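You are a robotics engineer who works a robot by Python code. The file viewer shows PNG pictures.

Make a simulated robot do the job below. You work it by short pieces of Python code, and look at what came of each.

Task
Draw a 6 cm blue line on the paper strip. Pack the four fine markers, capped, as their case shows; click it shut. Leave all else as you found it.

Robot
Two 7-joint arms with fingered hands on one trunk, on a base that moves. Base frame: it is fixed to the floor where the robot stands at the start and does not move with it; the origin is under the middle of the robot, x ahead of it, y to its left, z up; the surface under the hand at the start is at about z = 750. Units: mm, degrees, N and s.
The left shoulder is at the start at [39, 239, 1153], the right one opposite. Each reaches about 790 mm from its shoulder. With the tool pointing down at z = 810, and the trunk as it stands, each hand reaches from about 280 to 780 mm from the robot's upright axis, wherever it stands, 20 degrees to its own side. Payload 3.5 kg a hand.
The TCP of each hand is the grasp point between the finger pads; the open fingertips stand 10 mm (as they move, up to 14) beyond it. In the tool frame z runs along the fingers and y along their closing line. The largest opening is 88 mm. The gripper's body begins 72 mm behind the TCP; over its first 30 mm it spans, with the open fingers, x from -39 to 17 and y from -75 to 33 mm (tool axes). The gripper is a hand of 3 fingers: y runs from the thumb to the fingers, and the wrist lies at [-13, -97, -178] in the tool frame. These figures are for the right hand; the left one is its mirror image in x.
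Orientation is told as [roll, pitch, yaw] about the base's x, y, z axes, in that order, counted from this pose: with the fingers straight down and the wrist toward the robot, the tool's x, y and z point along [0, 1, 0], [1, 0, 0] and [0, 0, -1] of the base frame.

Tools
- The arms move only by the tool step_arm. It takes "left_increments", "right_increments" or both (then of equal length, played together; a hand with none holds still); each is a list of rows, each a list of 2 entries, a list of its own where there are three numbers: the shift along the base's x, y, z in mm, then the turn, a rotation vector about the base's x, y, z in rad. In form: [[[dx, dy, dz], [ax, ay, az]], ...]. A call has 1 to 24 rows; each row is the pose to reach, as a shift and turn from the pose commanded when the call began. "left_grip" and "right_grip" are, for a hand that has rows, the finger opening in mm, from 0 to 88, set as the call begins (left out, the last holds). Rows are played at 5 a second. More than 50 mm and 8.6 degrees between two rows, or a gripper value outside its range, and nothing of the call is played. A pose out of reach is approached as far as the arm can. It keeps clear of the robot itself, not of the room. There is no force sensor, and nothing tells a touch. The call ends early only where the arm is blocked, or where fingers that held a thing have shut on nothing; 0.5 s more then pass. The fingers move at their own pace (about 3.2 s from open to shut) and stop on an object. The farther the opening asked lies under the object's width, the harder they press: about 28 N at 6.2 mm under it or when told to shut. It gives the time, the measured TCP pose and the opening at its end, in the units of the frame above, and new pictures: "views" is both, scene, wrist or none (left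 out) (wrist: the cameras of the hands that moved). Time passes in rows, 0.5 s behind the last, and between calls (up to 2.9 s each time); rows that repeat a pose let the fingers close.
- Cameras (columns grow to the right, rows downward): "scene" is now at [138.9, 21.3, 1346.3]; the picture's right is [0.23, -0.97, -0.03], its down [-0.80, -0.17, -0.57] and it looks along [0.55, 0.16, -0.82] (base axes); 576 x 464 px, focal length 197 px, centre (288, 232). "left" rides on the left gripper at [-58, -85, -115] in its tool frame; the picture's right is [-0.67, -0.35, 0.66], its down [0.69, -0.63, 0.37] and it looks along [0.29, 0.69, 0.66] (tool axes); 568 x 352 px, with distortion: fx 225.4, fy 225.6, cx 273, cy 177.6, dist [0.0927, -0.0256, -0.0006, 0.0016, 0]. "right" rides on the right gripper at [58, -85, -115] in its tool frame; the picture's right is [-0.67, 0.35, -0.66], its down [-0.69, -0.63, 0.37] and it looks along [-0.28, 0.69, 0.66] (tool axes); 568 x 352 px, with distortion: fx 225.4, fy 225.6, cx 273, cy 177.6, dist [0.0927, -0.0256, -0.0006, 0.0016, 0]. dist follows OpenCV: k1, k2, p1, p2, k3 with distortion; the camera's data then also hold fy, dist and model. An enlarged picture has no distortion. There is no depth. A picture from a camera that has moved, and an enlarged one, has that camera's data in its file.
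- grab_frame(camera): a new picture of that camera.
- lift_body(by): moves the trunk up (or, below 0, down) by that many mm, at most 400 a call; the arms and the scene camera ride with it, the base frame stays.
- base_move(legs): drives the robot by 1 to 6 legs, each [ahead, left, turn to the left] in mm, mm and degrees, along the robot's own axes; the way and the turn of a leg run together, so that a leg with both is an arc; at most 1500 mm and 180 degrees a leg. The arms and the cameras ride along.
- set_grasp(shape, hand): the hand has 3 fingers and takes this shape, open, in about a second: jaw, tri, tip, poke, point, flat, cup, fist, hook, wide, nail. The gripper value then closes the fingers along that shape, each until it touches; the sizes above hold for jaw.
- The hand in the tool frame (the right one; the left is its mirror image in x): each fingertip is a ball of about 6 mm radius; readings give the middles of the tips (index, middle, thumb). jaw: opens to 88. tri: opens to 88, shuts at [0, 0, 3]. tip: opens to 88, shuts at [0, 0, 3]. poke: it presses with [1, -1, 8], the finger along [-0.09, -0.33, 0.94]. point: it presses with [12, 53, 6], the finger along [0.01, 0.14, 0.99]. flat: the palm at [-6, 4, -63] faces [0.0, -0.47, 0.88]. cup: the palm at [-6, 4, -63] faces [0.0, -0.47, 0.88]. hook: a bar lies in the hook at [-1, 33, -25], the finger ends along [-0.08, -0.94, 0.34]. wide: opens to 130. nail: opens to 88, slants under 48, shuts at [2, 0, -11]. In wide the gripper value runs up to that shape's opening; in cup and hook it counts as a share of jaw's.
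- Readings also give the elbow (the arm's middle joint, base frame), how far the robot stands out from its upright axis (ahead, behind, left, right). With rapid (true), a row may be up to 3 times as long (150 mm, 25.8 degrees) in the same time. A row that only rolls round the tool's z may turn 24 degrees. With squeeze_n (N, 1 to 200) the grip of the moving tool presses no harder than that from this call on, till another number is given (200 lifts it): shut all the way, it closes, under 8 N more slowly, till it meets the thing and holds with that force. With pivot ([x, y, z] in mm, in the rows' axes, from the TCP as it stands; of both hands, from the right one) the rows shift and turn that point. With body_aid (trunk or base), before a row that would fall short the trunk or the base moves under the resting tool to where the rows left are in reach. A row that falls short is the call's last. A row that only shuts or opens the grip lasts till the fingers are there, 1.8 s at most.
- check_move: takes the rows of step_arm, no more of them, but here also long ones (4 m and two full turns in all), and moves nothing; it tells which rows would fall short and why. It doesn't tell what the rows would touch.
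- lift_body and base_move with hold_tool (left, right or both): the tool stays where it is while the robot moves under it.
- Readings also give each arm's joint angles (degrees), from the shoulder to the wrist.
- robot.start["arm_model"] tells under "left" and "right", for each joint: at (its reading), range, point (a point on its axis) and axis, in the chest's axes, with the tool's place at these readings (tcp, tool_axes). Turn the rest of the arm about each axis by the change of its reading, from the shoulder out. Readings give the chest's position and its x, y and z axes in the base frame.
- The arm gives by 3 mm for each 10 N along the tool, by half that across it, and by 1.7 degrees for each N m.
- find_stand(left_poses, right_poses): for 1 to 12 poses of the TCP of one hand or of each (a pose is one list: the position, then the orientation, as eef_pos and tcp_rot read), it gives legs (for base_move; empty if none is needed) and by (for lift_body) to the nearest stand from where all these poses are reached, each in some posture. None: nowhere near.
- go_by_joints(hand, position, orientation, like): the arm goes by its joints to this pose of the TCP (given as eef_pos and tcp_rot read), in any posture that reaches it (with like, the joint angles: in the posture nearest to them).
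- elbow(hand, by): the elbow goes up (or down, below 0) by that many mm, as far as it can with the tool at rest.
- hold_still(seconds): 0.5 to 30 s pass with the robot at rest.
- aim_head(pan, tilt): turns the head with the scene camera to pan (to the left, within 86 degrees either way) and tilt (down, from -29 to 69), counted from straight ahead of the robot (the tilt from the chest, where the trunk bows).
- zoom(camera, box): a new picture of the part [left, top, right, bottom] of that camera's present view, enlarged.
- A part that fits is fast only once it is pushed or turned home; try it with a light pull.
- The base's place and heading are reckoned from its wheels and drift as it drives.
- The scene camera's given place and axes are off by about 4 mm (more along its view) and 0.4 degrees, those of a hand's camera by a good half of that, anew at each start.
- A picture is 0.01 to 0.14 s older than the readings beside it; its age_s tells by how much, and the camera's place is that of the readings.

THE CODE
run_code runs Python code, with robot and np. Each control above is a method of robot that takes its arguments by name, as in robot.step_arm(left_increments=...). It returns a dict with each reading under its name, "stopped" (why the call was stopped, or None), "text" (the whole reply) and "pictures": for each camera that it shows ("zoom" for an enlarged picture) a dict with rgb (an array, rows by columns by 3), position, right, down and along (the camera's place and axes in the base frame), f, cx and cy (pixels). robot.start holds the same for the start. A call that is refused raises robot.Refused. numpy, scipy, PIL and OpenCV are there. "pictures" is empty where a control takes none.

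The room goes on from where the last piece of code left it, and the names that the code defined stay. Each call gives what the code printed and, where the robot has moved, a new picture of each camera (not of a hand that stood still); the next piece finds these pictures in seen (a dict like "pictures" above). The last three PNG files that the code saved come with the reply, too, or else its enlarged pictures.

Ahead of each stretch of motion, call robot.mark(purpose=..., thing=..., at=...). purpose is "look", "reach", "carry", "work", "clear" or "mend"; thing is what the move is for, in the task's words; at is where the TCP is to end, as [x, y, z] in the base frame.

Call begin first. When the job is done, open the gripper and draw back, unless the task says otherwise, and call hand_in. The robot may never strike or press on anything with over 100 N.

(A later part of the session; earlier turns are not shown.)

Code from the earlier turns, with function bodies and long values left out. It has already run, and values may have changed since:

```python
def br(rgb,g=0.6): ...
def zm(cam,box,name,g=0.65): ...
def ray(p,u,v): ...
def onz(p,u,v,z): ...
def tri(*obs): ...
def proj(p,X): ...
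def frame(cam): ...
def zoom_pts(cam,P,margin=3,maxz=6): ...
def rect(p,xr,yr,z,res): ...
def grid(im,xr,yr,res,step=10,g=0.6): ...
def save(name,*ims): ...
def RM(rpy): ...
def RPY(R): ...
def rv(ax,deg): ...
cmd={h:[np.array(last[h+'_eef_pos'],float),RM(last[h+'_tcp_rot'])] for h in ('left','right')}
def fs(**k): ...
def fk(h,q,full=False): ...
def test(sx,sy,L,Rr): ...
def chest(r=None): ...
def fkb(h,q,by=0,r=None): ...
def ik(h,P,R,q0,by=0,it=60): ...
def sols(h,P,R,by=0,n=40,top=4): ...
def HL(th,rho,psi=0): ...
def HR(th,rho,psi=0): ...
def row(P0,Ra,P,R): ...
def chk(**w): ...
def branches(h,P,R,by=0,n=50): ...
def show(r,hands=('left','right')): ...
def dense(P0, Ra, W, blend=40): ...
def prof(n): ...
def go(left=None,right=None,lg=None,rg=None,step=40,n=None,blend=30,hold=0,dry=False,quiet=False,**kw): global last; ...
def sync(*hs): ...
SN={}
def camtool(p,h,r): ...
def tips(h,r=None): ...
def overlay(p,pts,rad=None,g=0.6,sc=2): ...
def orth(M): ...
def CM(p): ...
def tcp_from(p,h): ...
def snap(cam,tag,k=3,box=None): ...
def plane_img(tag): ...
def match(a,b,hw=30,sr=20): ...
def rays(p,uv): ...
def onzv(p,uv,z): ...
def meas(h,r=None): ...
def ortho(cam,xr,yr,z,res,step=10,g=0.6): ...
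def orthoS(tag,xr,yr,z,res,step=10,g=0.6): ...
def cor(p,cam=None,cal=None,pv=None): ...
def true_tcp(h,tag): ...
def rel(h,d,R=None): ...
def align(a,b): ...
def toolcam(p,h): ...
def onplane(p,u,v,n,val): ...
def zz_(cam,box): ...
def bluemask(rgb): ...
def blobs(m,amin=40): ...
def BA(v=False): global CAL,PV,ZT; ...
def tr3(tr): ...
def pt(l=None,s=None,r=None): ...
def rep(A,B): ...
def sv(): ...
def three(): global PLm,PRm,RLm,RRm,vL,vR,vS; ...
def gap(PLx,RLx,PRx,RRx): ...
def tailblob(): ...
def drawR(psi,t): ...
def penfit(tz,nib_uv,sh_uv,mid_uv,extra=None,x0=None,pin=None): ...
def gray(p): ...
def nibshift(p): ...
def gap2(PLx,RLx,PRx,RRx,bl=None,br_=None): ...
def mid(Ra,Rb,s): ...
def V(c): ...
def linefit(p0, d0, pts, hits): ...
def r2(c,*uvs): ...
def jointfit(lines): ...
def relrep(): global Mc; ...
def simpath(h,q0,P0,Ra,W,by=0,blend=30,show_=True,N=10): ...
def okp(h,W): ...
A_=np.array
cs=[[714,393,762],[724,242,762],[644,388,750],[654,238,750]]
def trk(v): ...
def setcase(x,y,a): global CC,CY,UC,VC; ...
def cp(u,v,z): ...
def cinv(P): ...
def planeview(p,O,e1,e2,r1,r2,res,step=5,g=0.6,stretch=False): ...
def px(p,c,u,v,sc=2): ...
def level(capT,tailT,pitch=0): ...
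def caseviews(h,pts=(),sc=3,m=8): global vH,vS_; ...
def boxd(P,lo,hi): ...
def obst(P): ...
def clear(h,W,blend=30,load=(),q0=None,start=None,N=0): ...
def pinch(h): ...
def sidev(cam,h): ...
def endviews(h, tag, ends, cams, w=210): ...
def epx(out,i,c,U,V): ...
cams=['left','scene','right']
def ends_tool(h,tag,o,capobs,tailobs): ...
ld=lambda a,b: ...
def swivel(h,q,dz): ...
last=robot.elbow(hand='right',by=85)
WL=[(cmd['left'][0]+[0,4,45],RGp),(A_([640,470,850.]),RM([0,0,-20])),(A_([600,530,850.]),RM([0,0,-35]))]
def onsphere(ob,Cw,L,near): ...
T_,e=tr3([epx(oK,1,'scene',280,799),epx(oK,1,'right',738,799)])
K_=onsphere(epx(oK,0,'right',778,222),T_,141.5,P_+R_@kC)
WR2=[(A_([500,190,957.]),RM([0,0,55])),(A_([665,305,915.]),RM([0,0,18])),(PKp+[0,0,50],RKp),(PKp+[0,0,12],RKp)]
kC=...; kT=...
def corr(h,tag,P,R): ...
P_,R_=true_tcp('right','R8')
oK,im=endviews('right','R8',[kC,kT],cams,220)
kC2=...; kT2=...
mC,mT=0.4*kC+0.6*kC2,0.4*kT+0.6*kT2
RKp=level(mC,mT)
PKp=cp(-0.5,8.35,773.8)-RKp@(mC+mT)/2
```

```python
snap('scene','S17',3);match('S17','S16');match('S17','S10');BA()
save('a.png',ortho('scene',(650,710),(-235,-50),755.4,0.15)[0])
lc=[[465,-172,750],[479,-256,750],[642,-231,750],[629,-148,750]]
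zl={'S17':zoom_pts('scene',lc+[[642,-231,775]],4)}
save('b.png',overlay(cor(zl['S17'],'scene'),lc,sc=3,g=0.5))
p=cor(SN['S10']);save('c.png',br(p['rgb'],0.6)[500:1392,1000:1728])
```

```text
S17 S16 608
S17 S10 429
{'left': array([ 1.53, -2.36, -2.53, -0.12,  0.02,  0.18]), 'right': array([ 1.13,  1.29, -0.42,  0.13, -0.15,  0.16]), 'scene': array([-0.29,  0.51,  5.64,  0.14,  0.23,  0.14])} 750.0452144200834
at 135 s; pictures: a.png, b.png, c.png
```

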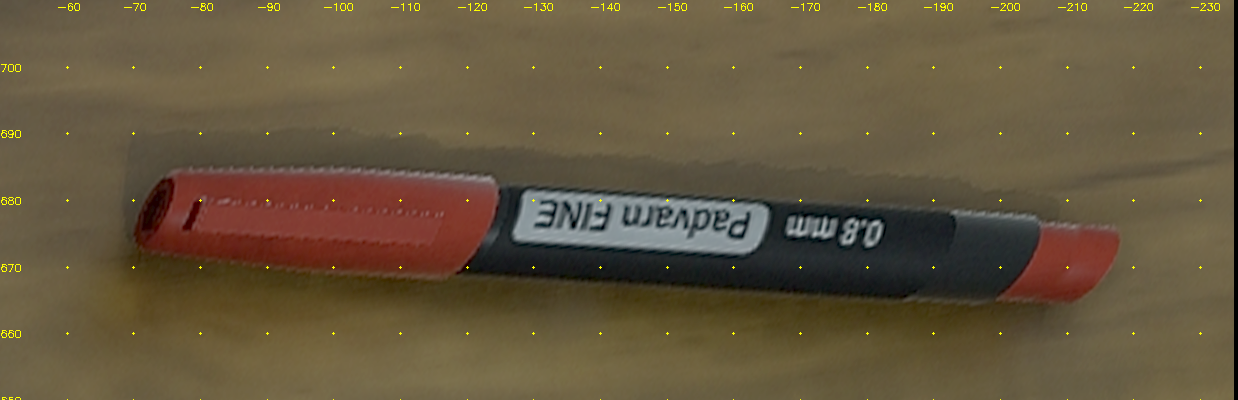

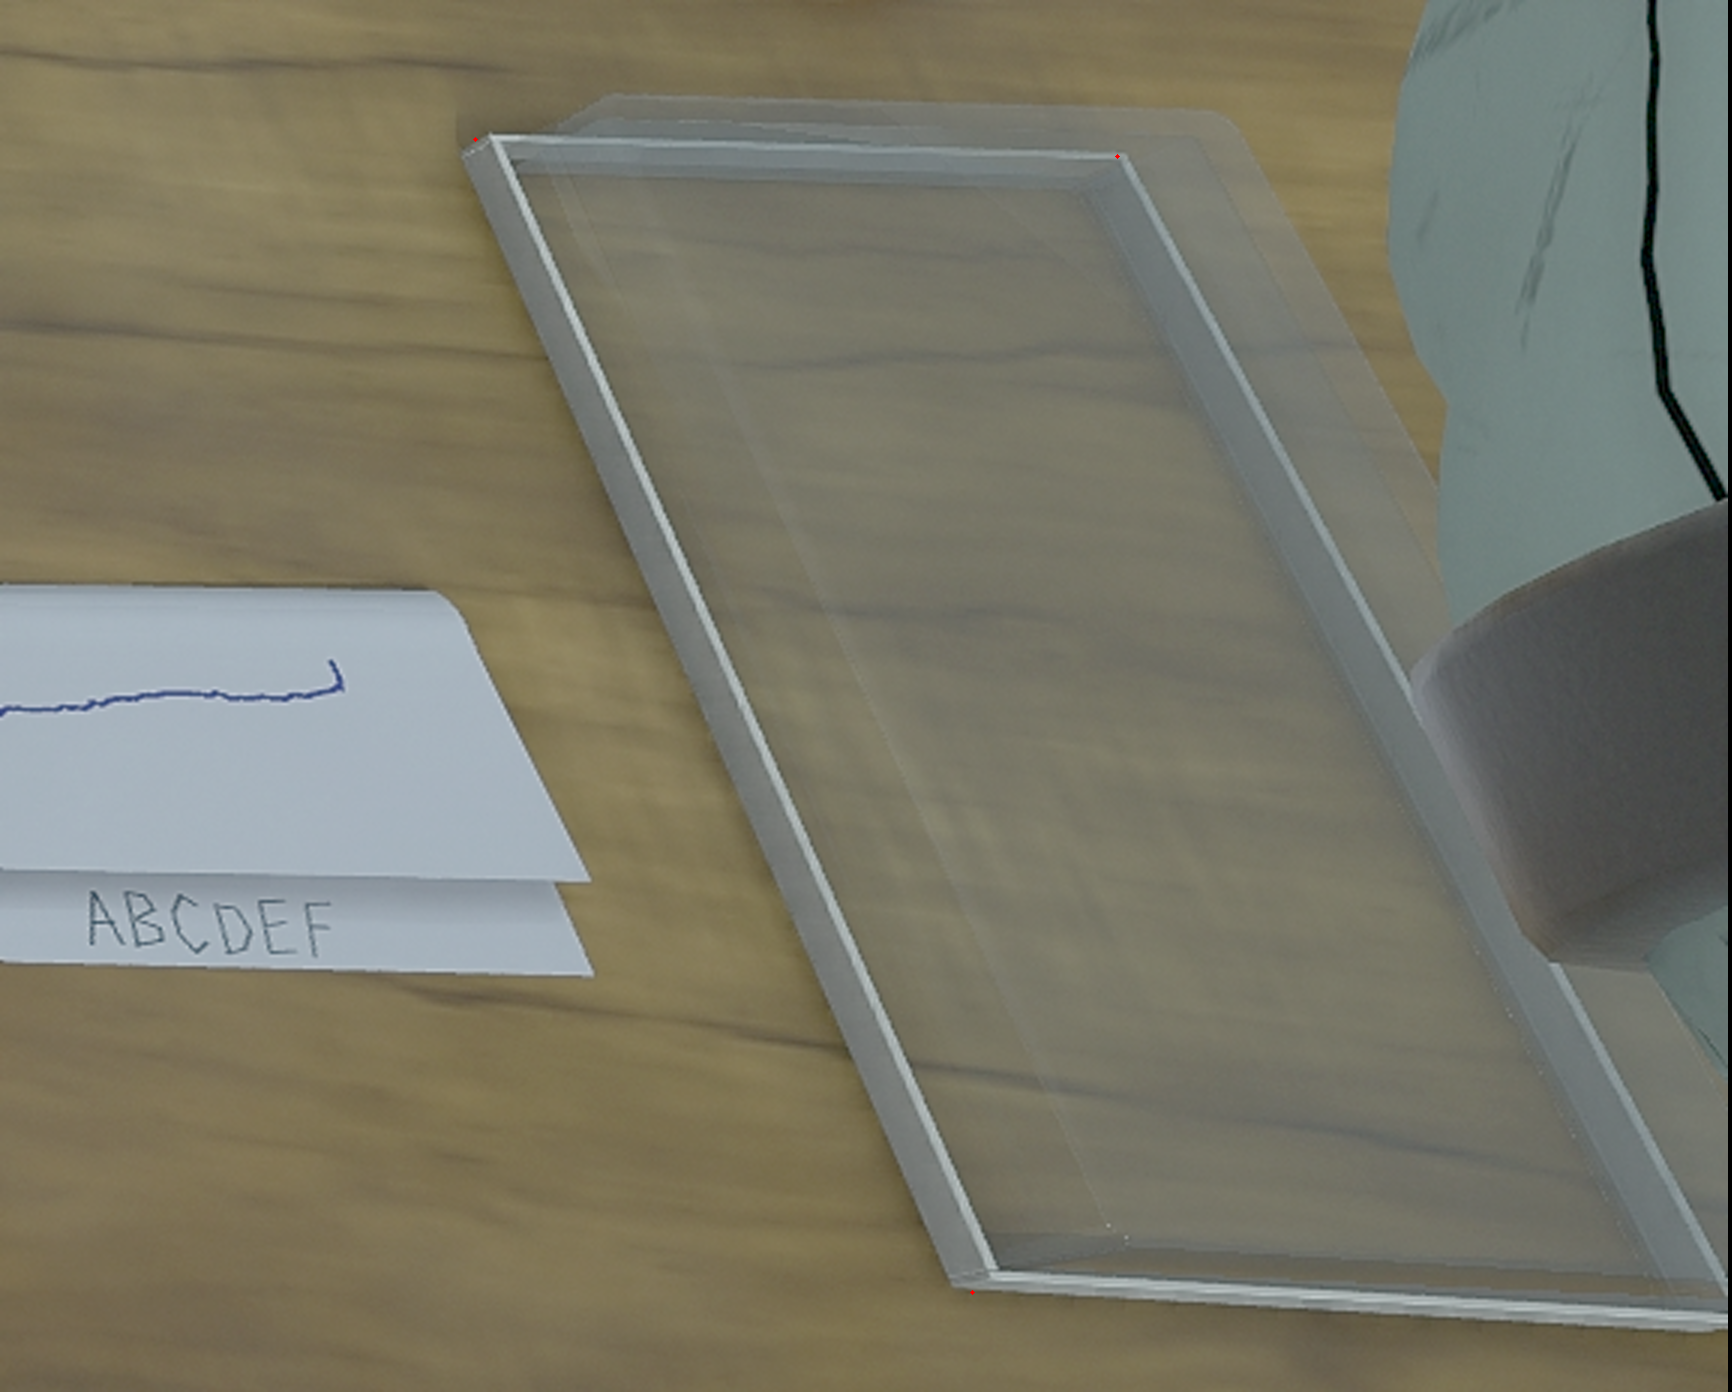

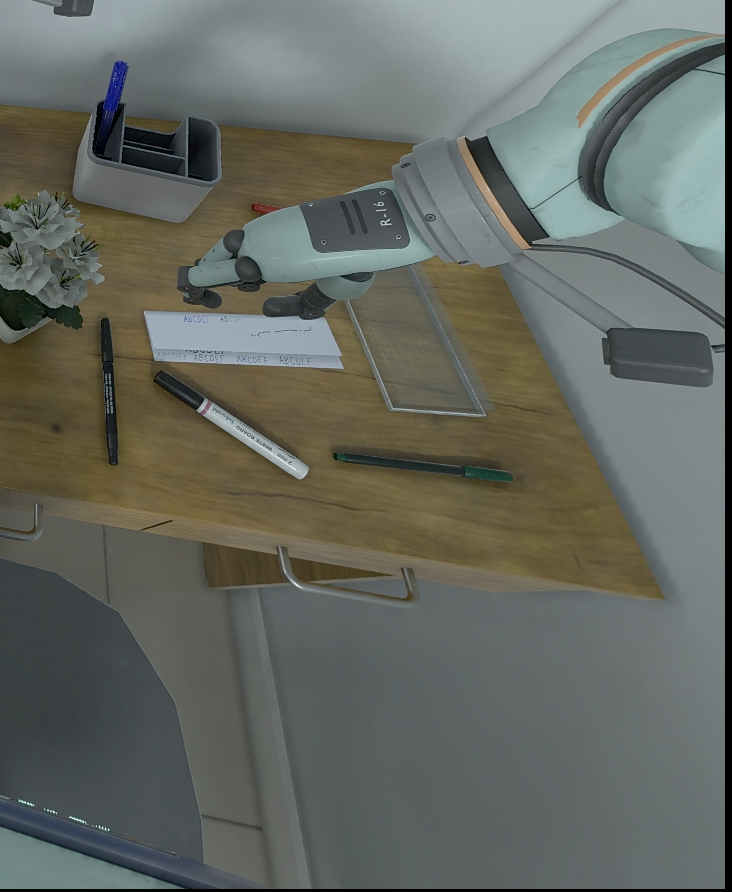

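```python
Rr=RM([0,0,-3.2]);Pr=A_([674.6,-140,745])-Rr@[1.8,-2,0];print(Pr)
W3=[(cmd['right'][0]+[-5,0,110],cmd['right'][1]),(A_([640,180,945.]),Rr),(A_([630,-20,920.]),Rr),(Pr+[0,0,85],Rr),(Pr+[0,0,24],Rr)]
o3=clear('right',W3,N=6)
rC,rT=A_([68,-2,-11.]),A_([-73,-2,-11.])
for Ps,psi in (((420,335),55),((440,340),40),((410,320),65),((470,345),30),((580,345),35),((590,345),50)):
    Rs=RM([0,0,psi]);Ps=A_([*Ps,745.])
    W4=[(Pr+[-10,0,80],Rr),(A_([580,0,930.]),RM([0,0,psi*.3])),(A_([520,190,960.]),RM([0,0,psi*.7])),(Ps+[10,0,170],Rs),(Ps+[0,0,60],Rs),(Ps,Rs)]
    print('==',Ps,psi,(Ps+Rs@rC).round(),(Ps+Rs@rT).round())
    o=clear('right',W4,N=2,q0=o3[-1][0],start=W3[-1],load=ld(rC,rT))
    RL_=RM([0,0,psi-180])
    clear('left',[(Ps+[30,60,70],RM([0,0,psi-165])),(Ps+[0,0,30],RL_),(Ps,RL_)],N=1)
```

```text
[ 676.5  -141.91  745.  ]
    [ 126.   27. -103.   78.   96.  -71.  105.] True [ 474.   41. 1129.]
    [ 134.   45. -104.   99.  100.  -76.  110.] True [ 448.  -41. 1183.]
    [ 135.   64. -106.  112.   98.  -76.  107.] True [ 408. -132. 1190.]
    [ 131.   82. -108.  118.   93.  -70.   92.] True [ 352. -212. 1162.]
    [ 122.   90. -110.  111.   87.  -56.   75.] True [ 326. -242. 1132.]
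    [ 110.   88. -113.   99.   79.  -39.   65.] True [ 340. -244. 1103.]
right len 691 ok True {'plant': (22, 'arm0.3', 0), 'holder': (41, 'h0', 53), 'wall': (31, 'h20', 1)} min elbow z 1066
== [420. 335. 745.] 55 [363. 372. 756.] [479. 291. 756.]
    [ 136.   77. -100.  131.  100.  -61.   73.] True [ 363. -189. 1184.]
    [ 114.   26. -104.  125.   54.  -65.  110.] True [ 489.   25. 1064.]
right len 802 ok True {'plant': (14, 'arm0.2', 99), 'holder': (36, 'load', 13), 'wall': (35, 'arm1.0', 21)} min elbow z 1064
    [ 90.  65. -87. 124. 126. -57. -46.] True [ 417.  670. 1017.]
left len 553 ok True {'plant': (63, 'h14', 95), 'holder': (263, 'h16', 99), 'wall': (126, 'h20', 0)} min elbow z 1017
== [440. 340. 745.] 40 [395. 391. 756.] [485. 283. 756.]
    [ 138.   76. -101.  132.   99.  -67.   87.] True [ 366. -181. 1191.]
    [ 120.   22. -107.  121.   60.  -71.  128.] True [ 483.   57. 1085.]
right len 797 ok True {'plant': (8, 'load', 93), 'holder': (36, 'load', 13), 'wall': (35, 'arm1.0', 18)} min elbow z 1085
    [ 90.  60. -85. 116. 138. -72. -59.] True [ 431.  651. 1009.]
left len 640 ok True {'plant': (60, 'h14', 96), 'holder': (241, 'h16', 99), 'wall': (126, 'h20', 0)} min elbow z 1009
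== [410. 320. 745.] 65 [348. 347. 756.] [475. 287. 756.]
    [ 135.   79. -100.  130.  103.  -57.   63.] True [ 360. -196. 1179.]
    [ 110.   32. -102.  128.   52.  -59.   95.] True [ 490.   -7. 1049.]
right len 795 ok True {'plant': (8, 'arm0.1', 99), 'holder': (37, 'load', 14), 'wall': (34, 'arm1.0', 17)} min elbow z 1049
    [ 91.  65. -90. 129. 114. -48. -31.] True [ 417.  669. 1020.]
left len 495 ok True {'plant': (55, 'h14', 95), 'holder': (268, 'h16', 99), 'wall': (126, 'h20', 0)} min elbow z 1020
== [470. 345. 745.] 30 [434. 403. 756.] [505. 281. 756.]
    [ 139.   74. -101.  133.   98.  -71.   96.] True [ 369. -176. 1195.]
    [ 122.   20. -108.  116.   65.  -72.  133.] True [ 479.   70. 1092.]
right len 792 ok True {'plant': (3, 'load', 94), 'holder': (36, 'load', 14), 'wall': (36, 'arm1.0', 14)} min elbow z 1092
    [ 91.  56. -83. 106. 145. -84. -67.] True [ 443.  632. 1003.]
left len 699 ok True {'plant': (53, 'h14', 99), 'holder': (221, 'h16', 99), 'wall': (126, 'h20', 0)} min elbow z 1003
== [580. 345. 745.] 35 [539. 400. 756.] [620. 284. 756.]
    [ 138.   75. -101.  132.   98.  -69.   92.] True [ 369. -176. 1194.]
    [ 114.   26. -103.   97.   66.  -56.   98.] True [ 489.   27. 1059.]
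right len 801 ok True {'plant': (-21, 'arm0.2', 99), 'holder': (36, 'load', 13), 'wall': (36, 'arm1.0', 19)} min elbow z 1059
    [ 92.  45. -80.  76. 155. -99. -72.] True [465. 584. 990.]
left len 670 ok True {'plant': (56, 'h20', 96), 'holder': (197, 'h14', 99), 'wall': (33, 'h19', 82)} min elbow z 990
== [590. 345. 745.] 50 [537. 387. 756.] [645. 297. 756.]
    [ 137.   77. -100.  131.  100.  -63.   78.] True [ 365. -185. 1187.]
    [ 110.   29. -100.   93.   70.  -44.   71.] True [ 491.    7. 1046.]
right len 806 ok True {'plant': (-25, 'arm0.1', 99), 'holder': (36, 'load', 13), 'wall': (35, 'arm1.0', 19)} min elbow z 1046
    [ 91.  49. -80.  78. 151. -88. -65.] True [458. 602. 991.]
left len 582 ok True {'plant': (60, 'h20', 96), 'holder': (193, 'h8', 99), 'wall': (41, 'h19', 79)} min elbow z 991
at 135 s; pictures: none, as the robot has not moved
```

```python
for Ps,psi in (((400,80),125),((405,75),135),((400,85),115)):
    Rs=RM([0,0,psi]);Ps=A_([*Ps,745.])
    W4=[(Pr+[-5,0,50],Rr),(A_([560,-70,815.]),RM([0,0,psi*.55])),(Ps+[15,-15,55],RM([0,0,psi-5])),(Ps+[0,0,25],Rs),(Ps,Rs)]
    print('==',Ps,psi,(Ps+Rs@rC).round(),(Ps+Rs@rT).round())
    o=clear('right',W4,N=5,q0=o3[-1][0],start=(Pr,Rr),load=ld(rC,rT))
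    RL_=RM([0,0,psi-180])
    WLr=[(A_([430,360,850.]),RM([0,0,-60])),(A_([375,200,830.]),RM([0,0,-65])),(Ps+[-10,10,60],RL_),(Ps,RL_)]
    clear('left',WLr,N=5);print(okp('left',WLr))
    Rl=RM([0,0,-82])
    W5=[(Ps+[0,0,60],Rs),(A_([540,-60,830.]),RM([0,0,40])),(A_([553,-202,820.]),Rl),(A_([553,-202,760.]),Rl)]
    clear('right',W5,N=4,q0=o[-1][0],start=W4[-1])
```

```text
== [400.  80. 745.] 125 [345.  39. 756.] [461. 120. 756.]
    [ 111.   93. -113.  105.   93.  -31.   32.] True [ 313. -258. 1106.]
    [ 105.   98. -105.  107.  129.  -36.  -22.] True [ 293. -268. 1102.]
    [ 102.   98. -100.  111.  147.  -51.  -50.] True [ 291. -269. 1100.]
    [102.  94. -99. 125. 145. -56. -58.] True [ 312. -261. 1097.]
    [  97.   79. -101.  131.  132.  -51.  -61.] True [ 377. -227. 1062.]
right len 828 ok True {'plant': (6, 'load', 94), 'holder': (49, 'h20', 45), 'wall': (21, 'arm1.0', 52)} min elbow z 1062
    [102.  97. -88. 135.  96. -44.  29.] True [ 293.  747. 1104.]
    [103.  88. -85. 144.  84. -50.  49.] False [ 337.  727. 1098.]
    [ 94.  55. -72. 144.  79. -78.  79.] False [ 449.  623. 1023.]
    [ 98.  27. -76. 132.  75. -91.  96.] True [486. 485. 992.]
    [ 93.  14. -83. 114.  63. -88.  96.] True [472. 429. 941.]
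left len 586 ok False {'plant': (12, 'h20', 59), 'holder': (210, 'h8', 99), 'wall': (128, 'h20', 0)} min elbow z 941
left hand would fall short: row 1, 2, 3 (row 1: joint 4 at its end (1 is at the shoulder); short by 24.0 mm and 2.0 degrees; another posture of the arm reaches 
    [ 105.  102. -101.  130.  133.  -44.  -37.] True [ 274. -273. 1106.]
    [ 106.  109. -103.  130.   84.  -40.   42.] True [ 236. -281. 1110.]
    [ 107.  104. -103.  131.   75.  -80.  121.] True [ 260. -276. 1109.]
    [ 102.   90. -109.  114.   93.  -99.  166.] True [ 331. -253. 1089.]
right len 1323 ok True {'plant': (45, 'h15', 0), 'holder': (72, 'h20', 43), 'wall': (9, 'arm1.0', 58)} min elbow z 1067
== [405.  75. 745.] 135 [358.  26. 756.] [458. 125. 756.]
    [ 110.   94. -113.  104.   96.  -30.   27.] True [ 313. -258. 1106.]
    [ 103.   97. -103.  106.  134.  -39.  -29.] True [ 295. -267. 1099.]
    [100.  96. -98. 108. 151. -56. -55.] True [ 298. -267. 1097.]
    [101.  91. -97. 121. 150. -63. -63.] True [ 323. -256. 1093.]
    [ 96.  76. -99. 127. 137. -60. -68.] True [ 386. -220. 1056.]
right len 886 ok True {'plant': (2, 'load', 94), 'holder': (48, 'h20', 42), 'wall': (22, 'arm1.0', 40)} min elbow z 1056
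    [102.  97. -88. 135.  96. -44.  30.] True [ 293.  747. 1104.]
    [103.  87. -85. 144.  84. -50.  50.] False [ 339.  726. 1098.]
    [ 94.  54. -72. 144.  78. -79.  80.] False [ 452.  619. 1021.]
    [100.  25. -77. 132.  76. -95. 104.] True [487. 473. 998.]
    [ 96.  11. -85. 112.  65. -94. 110.] True [471. 409. 952.]
left len 592 ok False {'plant': (12, 'h20', 58), 'holder': (199, 'h20', 99), 'wall': (128, 'h20', 0)} min elbow z 952
left hand would fall short: row 1, 2, 3 (row 1: joint 4 at its end (1 is at the shoulder); short by 24.0 mm and 2.0 degrees; another posture of the arm reaches 
    [103. 100. -99. 128. 139. -49. -45.] True [ 283. -271. 1103.]
    [ 105.  108. -102.  129.   89.  -38.   33.] True [ 238. -280. 1110.]
    [ 105.  105. -101.  132.   74.  -79.  118.] True [ 257. -277. 1108.]
    [ 101.   90. -107.  114.   93. -100.  166.] True [ 330. -254. 1087.]
right len 1382 ok True {'plant': (42, 'h15', 0), 'holder': (72, 'h20', 45), 'wall': (9, 'arm1.0', 61)} min elbow z 1062
== [400.  85. 745.] 115 [339.  54. 756.] [467. 114. 756.]
    [ 111.   93. -113.  105.   90.  -32.   37.] True [ 314. -257. 1107.]
    [ 107.   98. -108.  109.  123.  -34.  -14.] True [ 291. -268. 1104.]
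    [ 104.   99. -102.  113.  142.  -46.  -43.] True [ 284. -270. 1102.]
    [ 104.   96. -101.  128.  140.  -49.  -51.] True [ 303. -264. 1100.]
    [  98.   80. -104.  134.  125.  -43.  -53.] True [ 370. -232. 1067.]
right len 770 ok True {'plant': (12, 'load', 94), 'holder': (49, 'h20', 46), 'wall': (20, 'arm1.0', 64)} min elbow z 1067
    [102.  97. -88. 134.  96. -44.  29.] True [ 292.  747. 1104.]
    [103.  88. -85. 144.  84. -50.  49.] False [ 336.  728. 1099.]
    [ 94.  56. -72. 144.  79. -78.  79.] False [ 447.  626. 1024.]
    [ 97.  29. -75. 133.  75. -88.  88.] True [485. 496. 986.]
    [ 90.  17. -81. 115.  63. -80.  80.] True [471. 447. 931.]
left len 581 ok False {'plant': (7, 'h16', 99), 'holder': (211, 'h14', 99), 'wall': (128, 'h20', 0)} min elbow z 931
left hand would fall short: row 1, 2, 3 (row 1: joint 4 at its end (1 is at the shoulder); short by 24.0 mm and 2.0 degrees; another posture of the arm reaches 
    [ 107.  103. -104.  131.  126.  -40.  -28.] True [ 267. -274. 1108.]
    [ 108.  109. -105.  131.   80.  -42.   51.] True [ 234. -281. 1110.]
    [ 108.  104. -105.  131.   76.  -82.  124.] True [ 262. -275. 1110.]
    [ 104.   89. -110.  114.   93.  -99.  166.] True [ 331. -252. 1091.]
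right len 1265 ok True {'plant': (42, 'h20', 13), 'holder': (72, 'h20', 40), 'wall': (9, 'arm1.0', 55)} min elbow z 1072
at 135 s; pictures: scene
```

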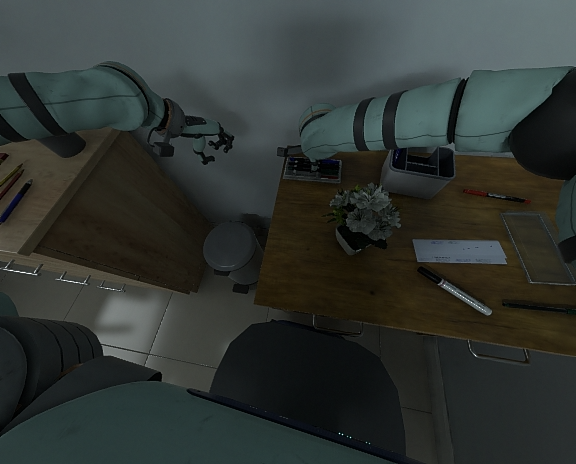

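```python
for Ps,psi in (((395,325),55),((400,335),50),((385,325),50),((385,335),60)):
    Rs=RM([0,0,psi]);Ps=A_([*Ps,745.])
    W4=[(Pr+[-10,0,80],Rr),(A_([580,0,930.]),RM([0,0,psi*.3])),(A_([520,190,960.]),RM([0,0,psi*.7])),(Ps+[40,0,170],Rs),(Ps+[0,0,50],Rs),(Ps,Rs)]
    print('==',Ps,psi,(Ps+Rs@rC).round(),(Ps+Rs@rT).round(),(Ps+Rs@[66,-105,-135]).round(),(Ps+Rs@[-13,-97,-178]).round())
    o=clear('right',W4,N=4,q0=o3[-1][0],start=W3[-1],load=ld(rC,rT))
    print(okp('right',W3+W4))
    RL_=RM([0,0,psi-180]);WLr=[(Ps+[70,70,70],RM([0,0,psi-165])),(Ps+[0,0,30],RL_),(Ps,RL_)]
    clear('left',WLr,N=2);print(okp('left',WLr))
# torso front, seen from both hand cameras
ims=[planeview(cor(SN[t]),A_([0,240,0.]),A_([1,0,0.]),A_([0,0,1.]),(140,400),(700,1050),0.5,step=20,g=0.45) for t in ('R3','R6','L17')]
save('a.png',*ims)
```

```text
== [395. 325. 745.] 55 [338. 362. 756.] [454. 281. 756.] [281. 277. 880.] [350. 238. 923.]
    [ 126.   96. -108.  122.   92.  -57.   64.] True [ 298. -254. 1136.]
    [ 136.   78. -100.  131.  100.  -61.   73.] True [ 362. -191. 1184.]
    [137.  46. -94. 129.  90. -56.  88.] True [ 436.  -45. 1202.]
    [ 115.   26. -104.  130.   53.  -70.  116.] True [ 489.   30. 1064.]
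right len 797 ok True {'plant': (17, 'load', 85), 'holder': (36, 'load', 14), 'wall': (35, 'arm1.0', 21)} min elbow z 1064
every row is in reach
    [ 95.  90. -84. 122. 135. -52. -33.] True [ 323.  739. 1083.]
    [ 90.  64. -88. 129. 120. -54. -40.] True [ 420.  666. 1015.]
left len 573 ok True {'plant': (69, 'h14', 95), 'holder': (271, 'h16', 99), 'wall': (126, 'h20', 0)} min elbow z 1015
every row is in reach
== [400. 335. 745.] 50 [347. 377. 756.] [455. 287. 756.] [282. 297. 880.] [348. 252. 923.]
    [ 126.   96. -108.  122.   92.  -58.   66.] True [ 299. -254. 1137.]
    [ 137.   77. -100.  131.  100.  -63.   78.] True [ 365. -186. 1187.]
    [138.  44. -94. 128.  90. -59.  95.] True [ 437.  -30. 1206.]
    [ 117.   22. -105.  127.   56.  -71.  123.] True [ 485.   51. 1074.]
right len 803 ok True {'plant': (22, 'load', 86), 'holder': (36, 'load', 13), 'wall': (35, 'arm1.0', 19)} min elbow z 1074
every row is in reach
    [ 94.  90. -83. 120. 138. -55. -37.] True [ 323.  739. 1082.]
    [ 90.  64. -87. 127. 126. -59. -47.] True [ 418.  668. 1014.]
left len 602 ok True {'plant': (74, 'h15', 99), 'holder': (270, 'h16', 99), 'wall': (126, 'h20', 0)} min elbow z 1014
every row is in reach
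== [385. 325. 745.] 50 [332. 367. 756.] [440. 277. 756.] [267. 287. 880.] [333. 242. 923.]
    [ 126.   96. -108.  122.   92.  -58.   66.] True [ 299. -254. 1137.]
    [ 137.   77. -100.  131.  100.  -63.   78.] True [ 365. -186. 1187.]
    [139.  45. -94. 131.  90. -60.  97.] True [ 433.  -35. 1210.]
    [ 118.   22. -106.  131.   55.  -74.  127.] True [ 485.   53. 1076.]
right len 803 ok True {'plant': (17, 'load', 85), 'holder': (36, 'load', 13), 'wall': (35, 'arm1.0', 19)} min elbow z 1076
every row is in reach
    [ 94.  90. -84. 122. 136. -53. -36.] True [ 321.  739. 1083.]
    [ 90.  63. -88. 130. 122. -56. -43.] True [ 423.  662. 1013.]
left len 602 ok True {'plant': (70, 'h16', 99), 'holder': (272, 'h16', 99), 'wall': (126, 'h20', 0)} min elbow z 1013
every row is in reach
== [385. 335. 745.] 60 [325. 367. 756.] [447. 297. 756.] [275. 277. 880.] [348. 244. 923.]
    [ 126.   96. -108.  122.   93.  -56.   62.] True [ 297. -255. 1137.]
    [136.  77. -99. 130. 102. -59.  68.] True [ 364. -189. 1183.]
    [137.  46. -93. 129.  91. -54.  83.] True [ 438.  -41. 1201.]
    [ 114.   24. -103.  129.   53.  -67.  111.] True [ 489.   35. 1060.]
right len 811 ok True {'plant': (25, 'load', 68), 'holder': (36, 'load', 13), 'wall': (34, 'arm1.0', 18)} min elbow z 1060
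every row is in reach
    [ 95.  93. -85. 125. 132. -50. -31.] True [ 312.  743. 1087.]
    [ 90.  68. -90. 133. 115. -50. -35.] True [ 408.  680. 1021.]
left len 544 ok True {'plant': (83, 'h14', 96), 'holder': (290, 'h16', 99), 'wall': (126, 'h20', 0)} min elbow z 1021
every row is in reach
at 135 s; pictures: scene, a.png
```

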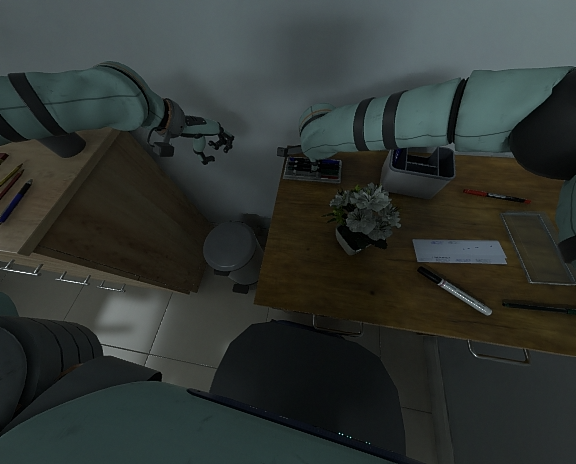

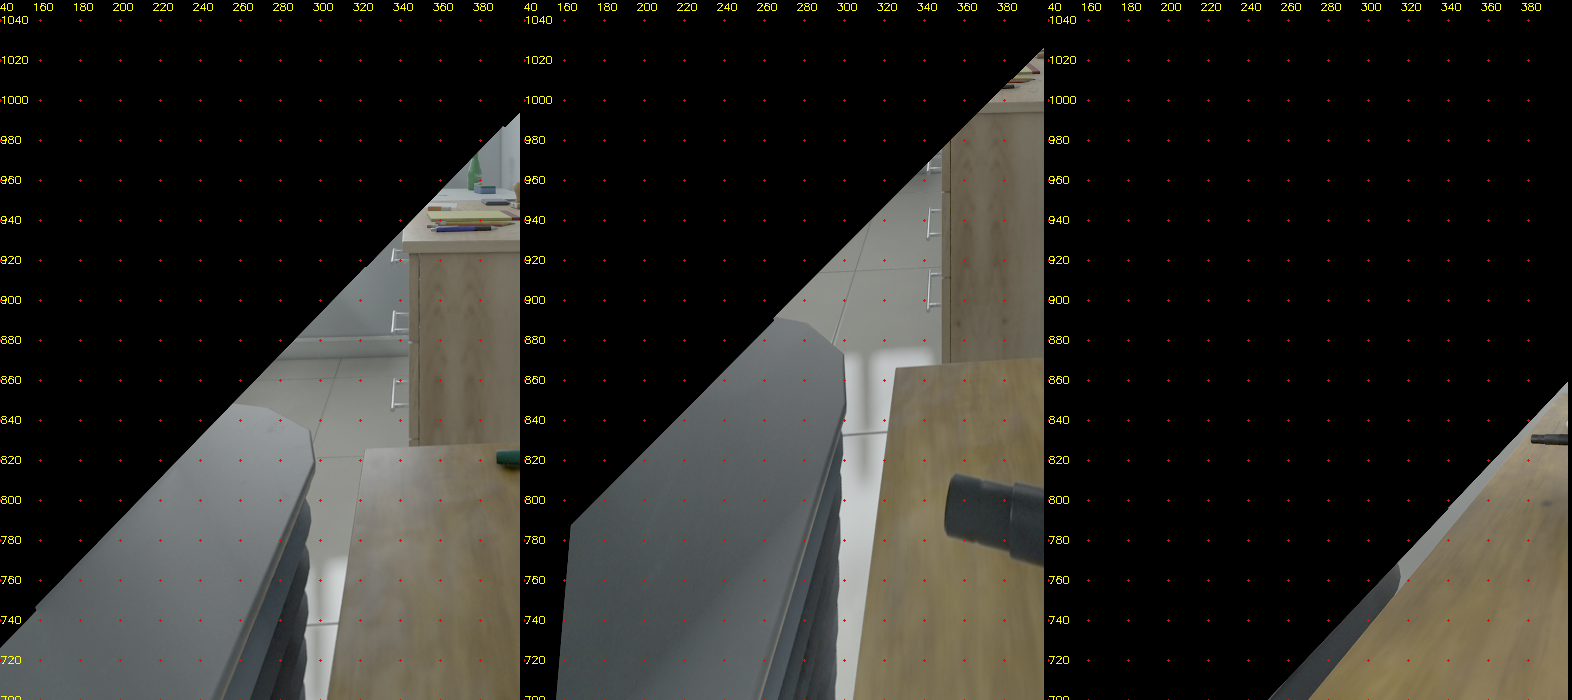

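```python
robot.mark(purpose='reach',thing='red fine marker',at=Pr.round().tolist())
W3[-1]=(Pr+[0,0,24],Rr)
r=go(right=W3,step=40)
snap('right','R9',3);match('R9','S17');match('R9','S1');BA()
P_,R_=true_tcp('right','R9');print(P_,RPY(R_),P_-cmd['right'][0])
save('a.png',orthoS('R9',(590,720),(-235,-50),755.5,0.15))
save('b.png',br(SN['R9']['rgb'],0.55))
save('c.png',overlay(cor(zoom_pts('scene',[[620,-140,750],[720,-140,800],[670,-220,750]],2),'scene'),tips('right'),sc=2,g=0.5))
```

```text
right err [-1.24 -1.35  4.78] [-0.31  0.19 -0.26]
t 139.6 stopped: None chest [123.9, 241.2, 1025.9]
right [677.4, -142.9, 771.6] [-0.3, 0.2, -3.5] w 20.2 [[1.4, 16.1, -11.1], [-7.1, -2.6, -40.2], [2.7, -16.8, -10.6]] q [106.8, 85.9, -112.7, 98.0, 74.6, -37.0, 68.5] elb [345.1, -242.9, 1094.9]
["right joints allow a turn about the tool's z of: [120.0, 0.0]"]
R9 S17 58
R9 S1 32
{'left': array([ 1.52, -2.32, -2.72, -0.09,  0.04,  0.21]), 'right': array([ 0.98,  1.05, -0.39,  0.1 , -0.14,  0.18]), 'scene': array([-0.52,  0.54,  5.47,  0.14,  0.26,  0.17])} 750.1371858113316
[ 675.84 -142.36  772.36] [-0.27  0.23 -3.39] [-0.66 -0.45  3.36]
at 140 s; pictures: scene, right, a.png, b.png, c.png
```

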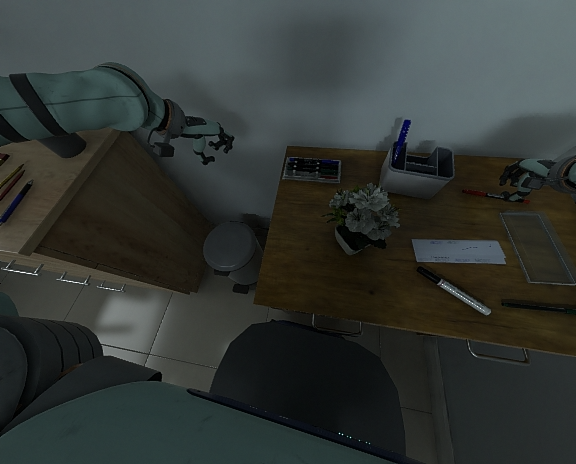

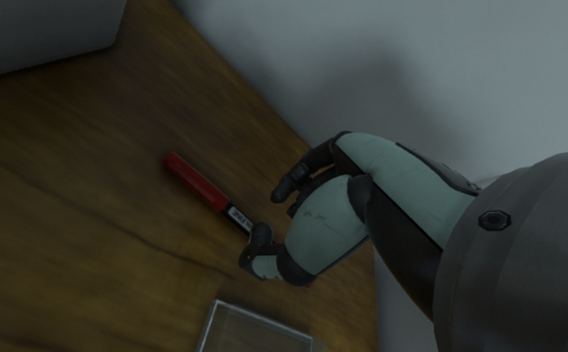

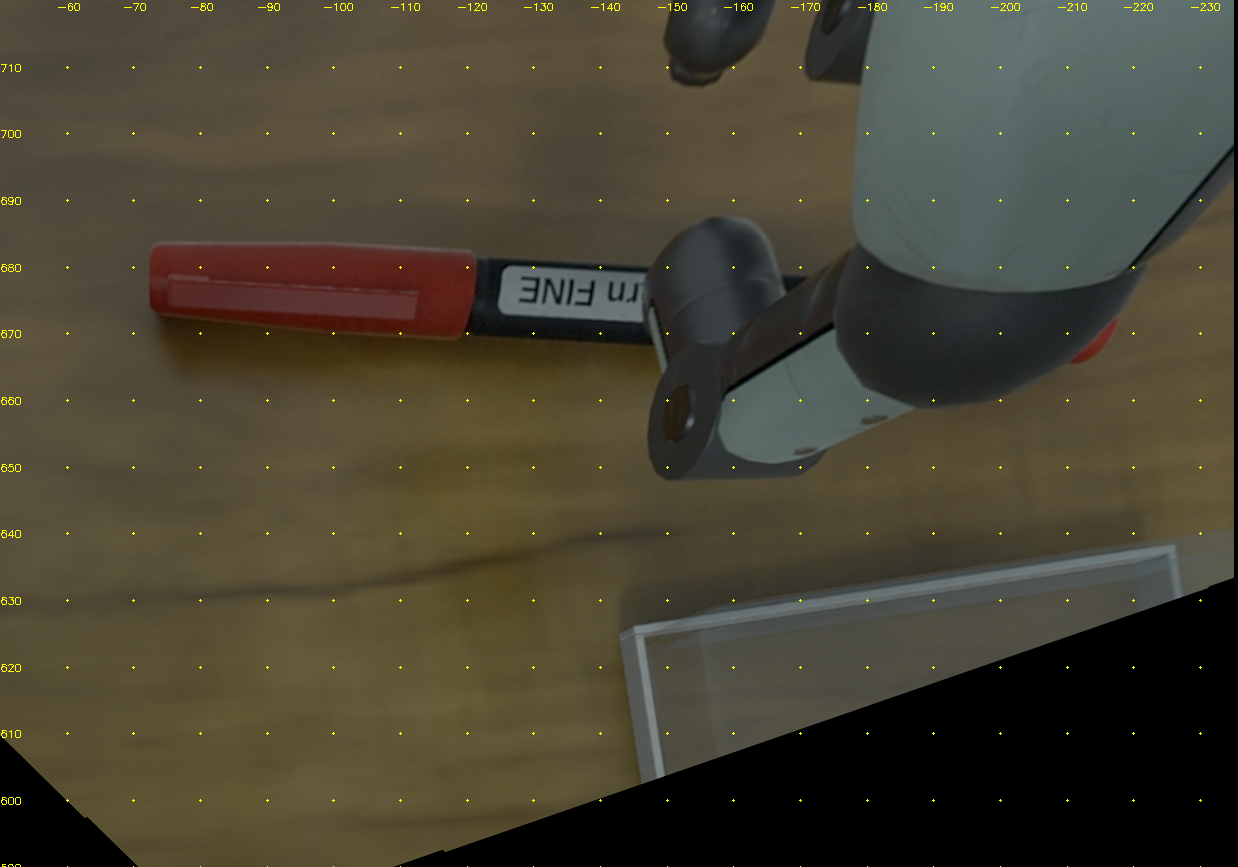

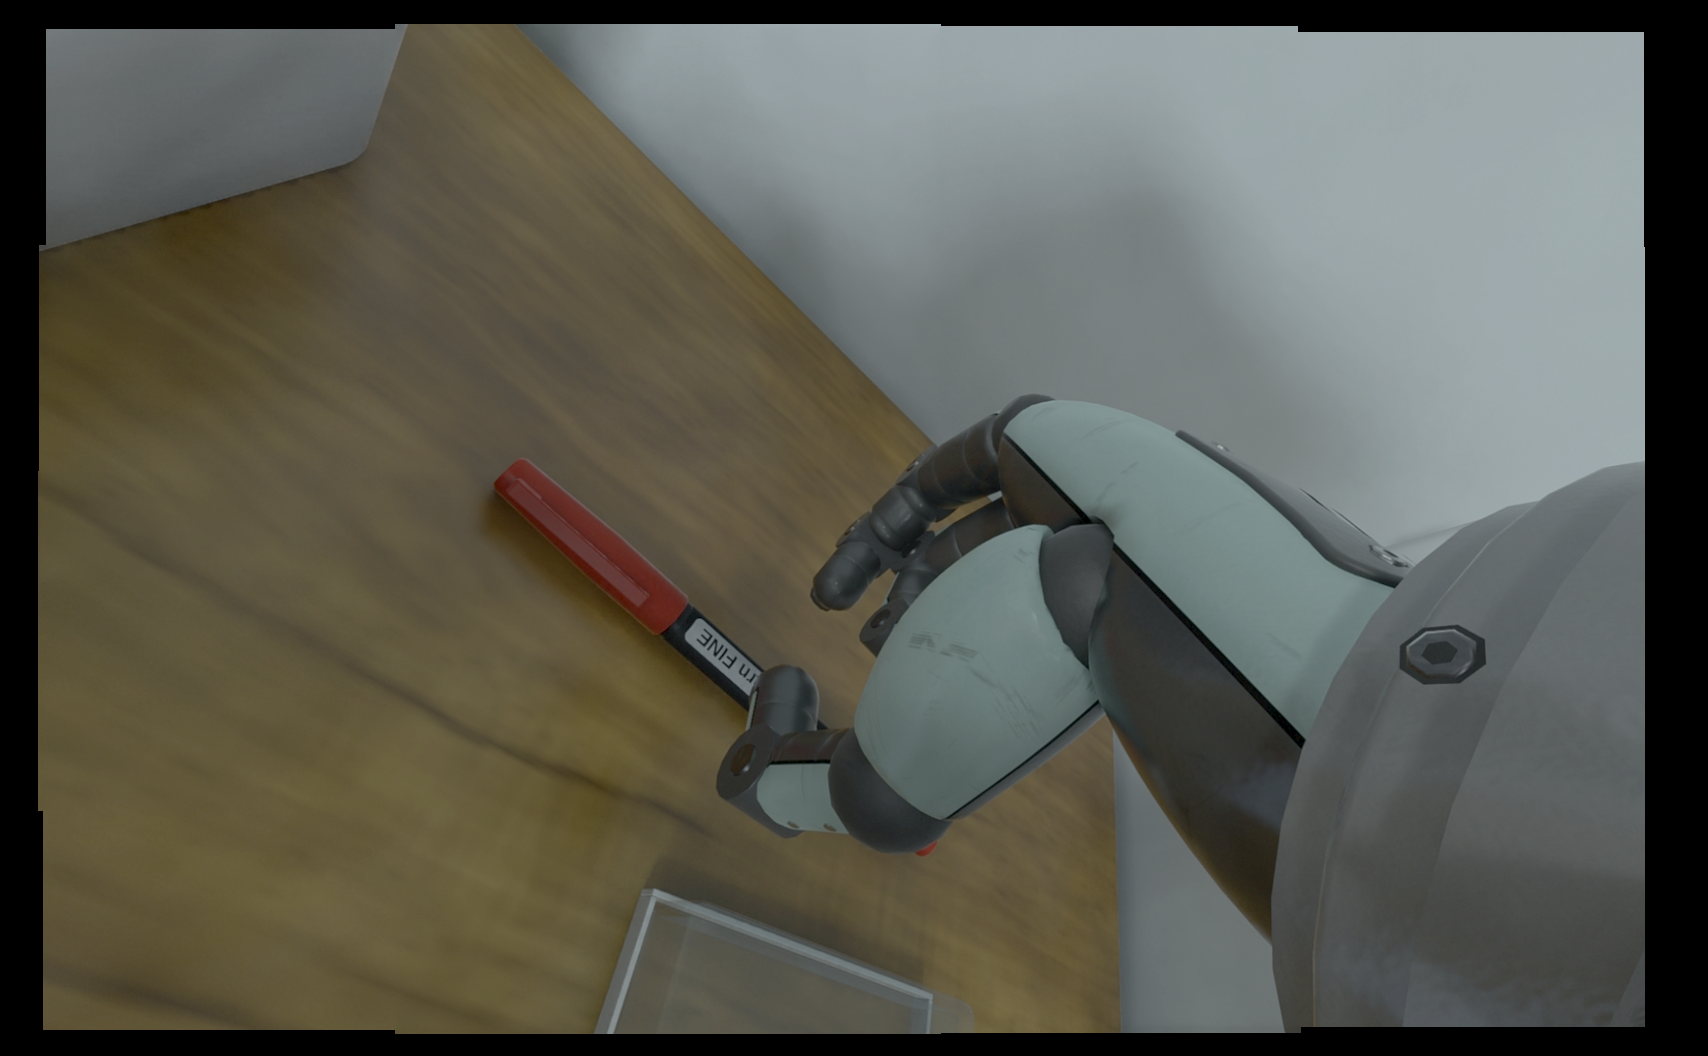

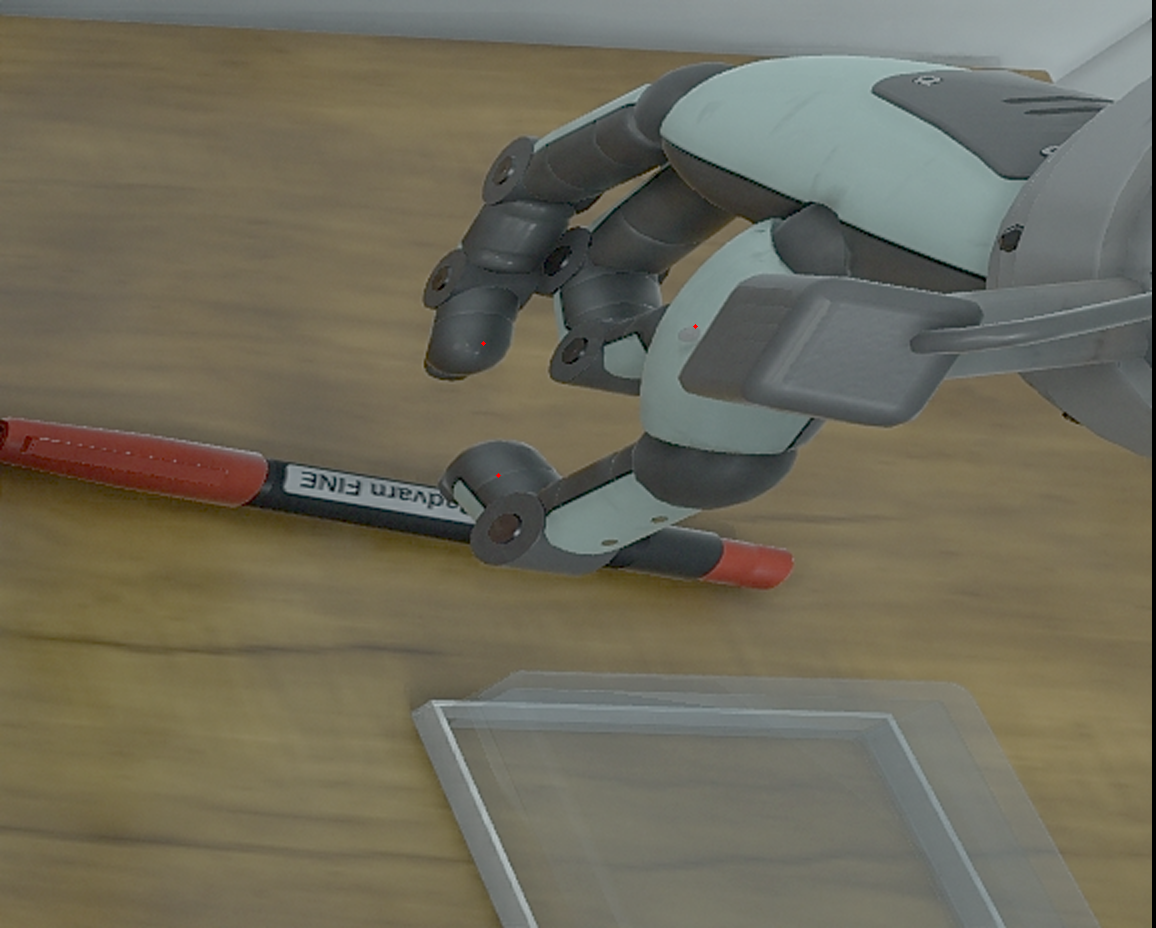

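```python
r=go(right=corr('right','R9',Pr+[0,0,-0.1],Rr),n=5)
r=go(right=rel('right',[0,0,0]),n=1,rg=0,squeeze_n=6)
a0=pinch('right')
if 4<last['right_gripper_width']<9:
    robot.mark(purpose='carry',thing='red fine marker (to turn it end for end)',at=[405,335,746])
    r=go(right=rel('right',[0,0,28]),n=4)
save('a.png',a0,pinch('right'))
snap('right','R10',3);match('R10','R9');match('R10','S17');BA()
oR_,im=endviews('right','R10',[rC,rT],['scene','right'],240);save('b.png',im)
```

```text
right err [-0.79 -1.09  4.04] [-0.53  0.39 -0.51]
t 141.0 stopped: None chest [123.5, 241.2, 1026.0]
right [675.5, -142.6, 744.3] [-0.3, 0.2, -3.5] w 20.4 [[1.4, 16.1, -11.1], [-7.1, -2.6, -40.2], [2.7, -16.8, -10.6]] q [102.5, 83.6, -111.8, 96.5, 68.8, -34.5, 72.5] elb [352.2, -242.6, 1083.1]
["right joints allow a turn about the tool's z of: [120.0, 0.0]"]
right err [-0.82 -1.2   3.72] [-0.52  0.4  -0.52]
t 142.5 stopped: None chest [123.7, 241.2, 1025.9]
right [675.4, -142.8, 743.9] [-0.3, 0.2, -3.5] w 6.6 [[3.1, 7.1, -10.4], [-6.6, -3.4, -44.1], [2.4, -11.3, -12.4]] q [102.5, 83.7, -111.8, 96.5, 68.7, -34.5, 72.6] elb [352.2, -242.6, 1083.1]
["right joints allow a turn about the tool's z of: [120.0, 0.0]"]
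right err [ 0.42 -2.96  2.18] [-0.61  0.43 -0.43]
t 143.7 stopped: None chest [123.9, 241.1, 1025.9]
right [676.5, -143.2, 770.9] [-0.3, 0.2, -3.5] w 5.1 [[3.1, 7.1, -10.4], [-7.7, -1.1, -48.5], [2.4, -11.3, -12.4]] q [105.9, 85.9, -111.6, 97.8, 74.7, -37.3, 68.2] elb [345.0, -244.2, 1095.1]
["right joints allow a turn about the tool's z of: [120.0, 0.0]"]
R10 R9 94
R10 S17 48
{'left': array([ 1.55, -2.44, -2.77, -0.1 ,  0.03,  0.2 ]), 'right': array([ 0.9 ,  1.11, -0.62,  0.11, -0.15,  0.18]), 'scene': array([-0.48,  0.57,  5.21,  0.14,  0.26,  0.16])} 750.1199233820087
at 144 s; pictures: scene, right, a.png, b.png
```

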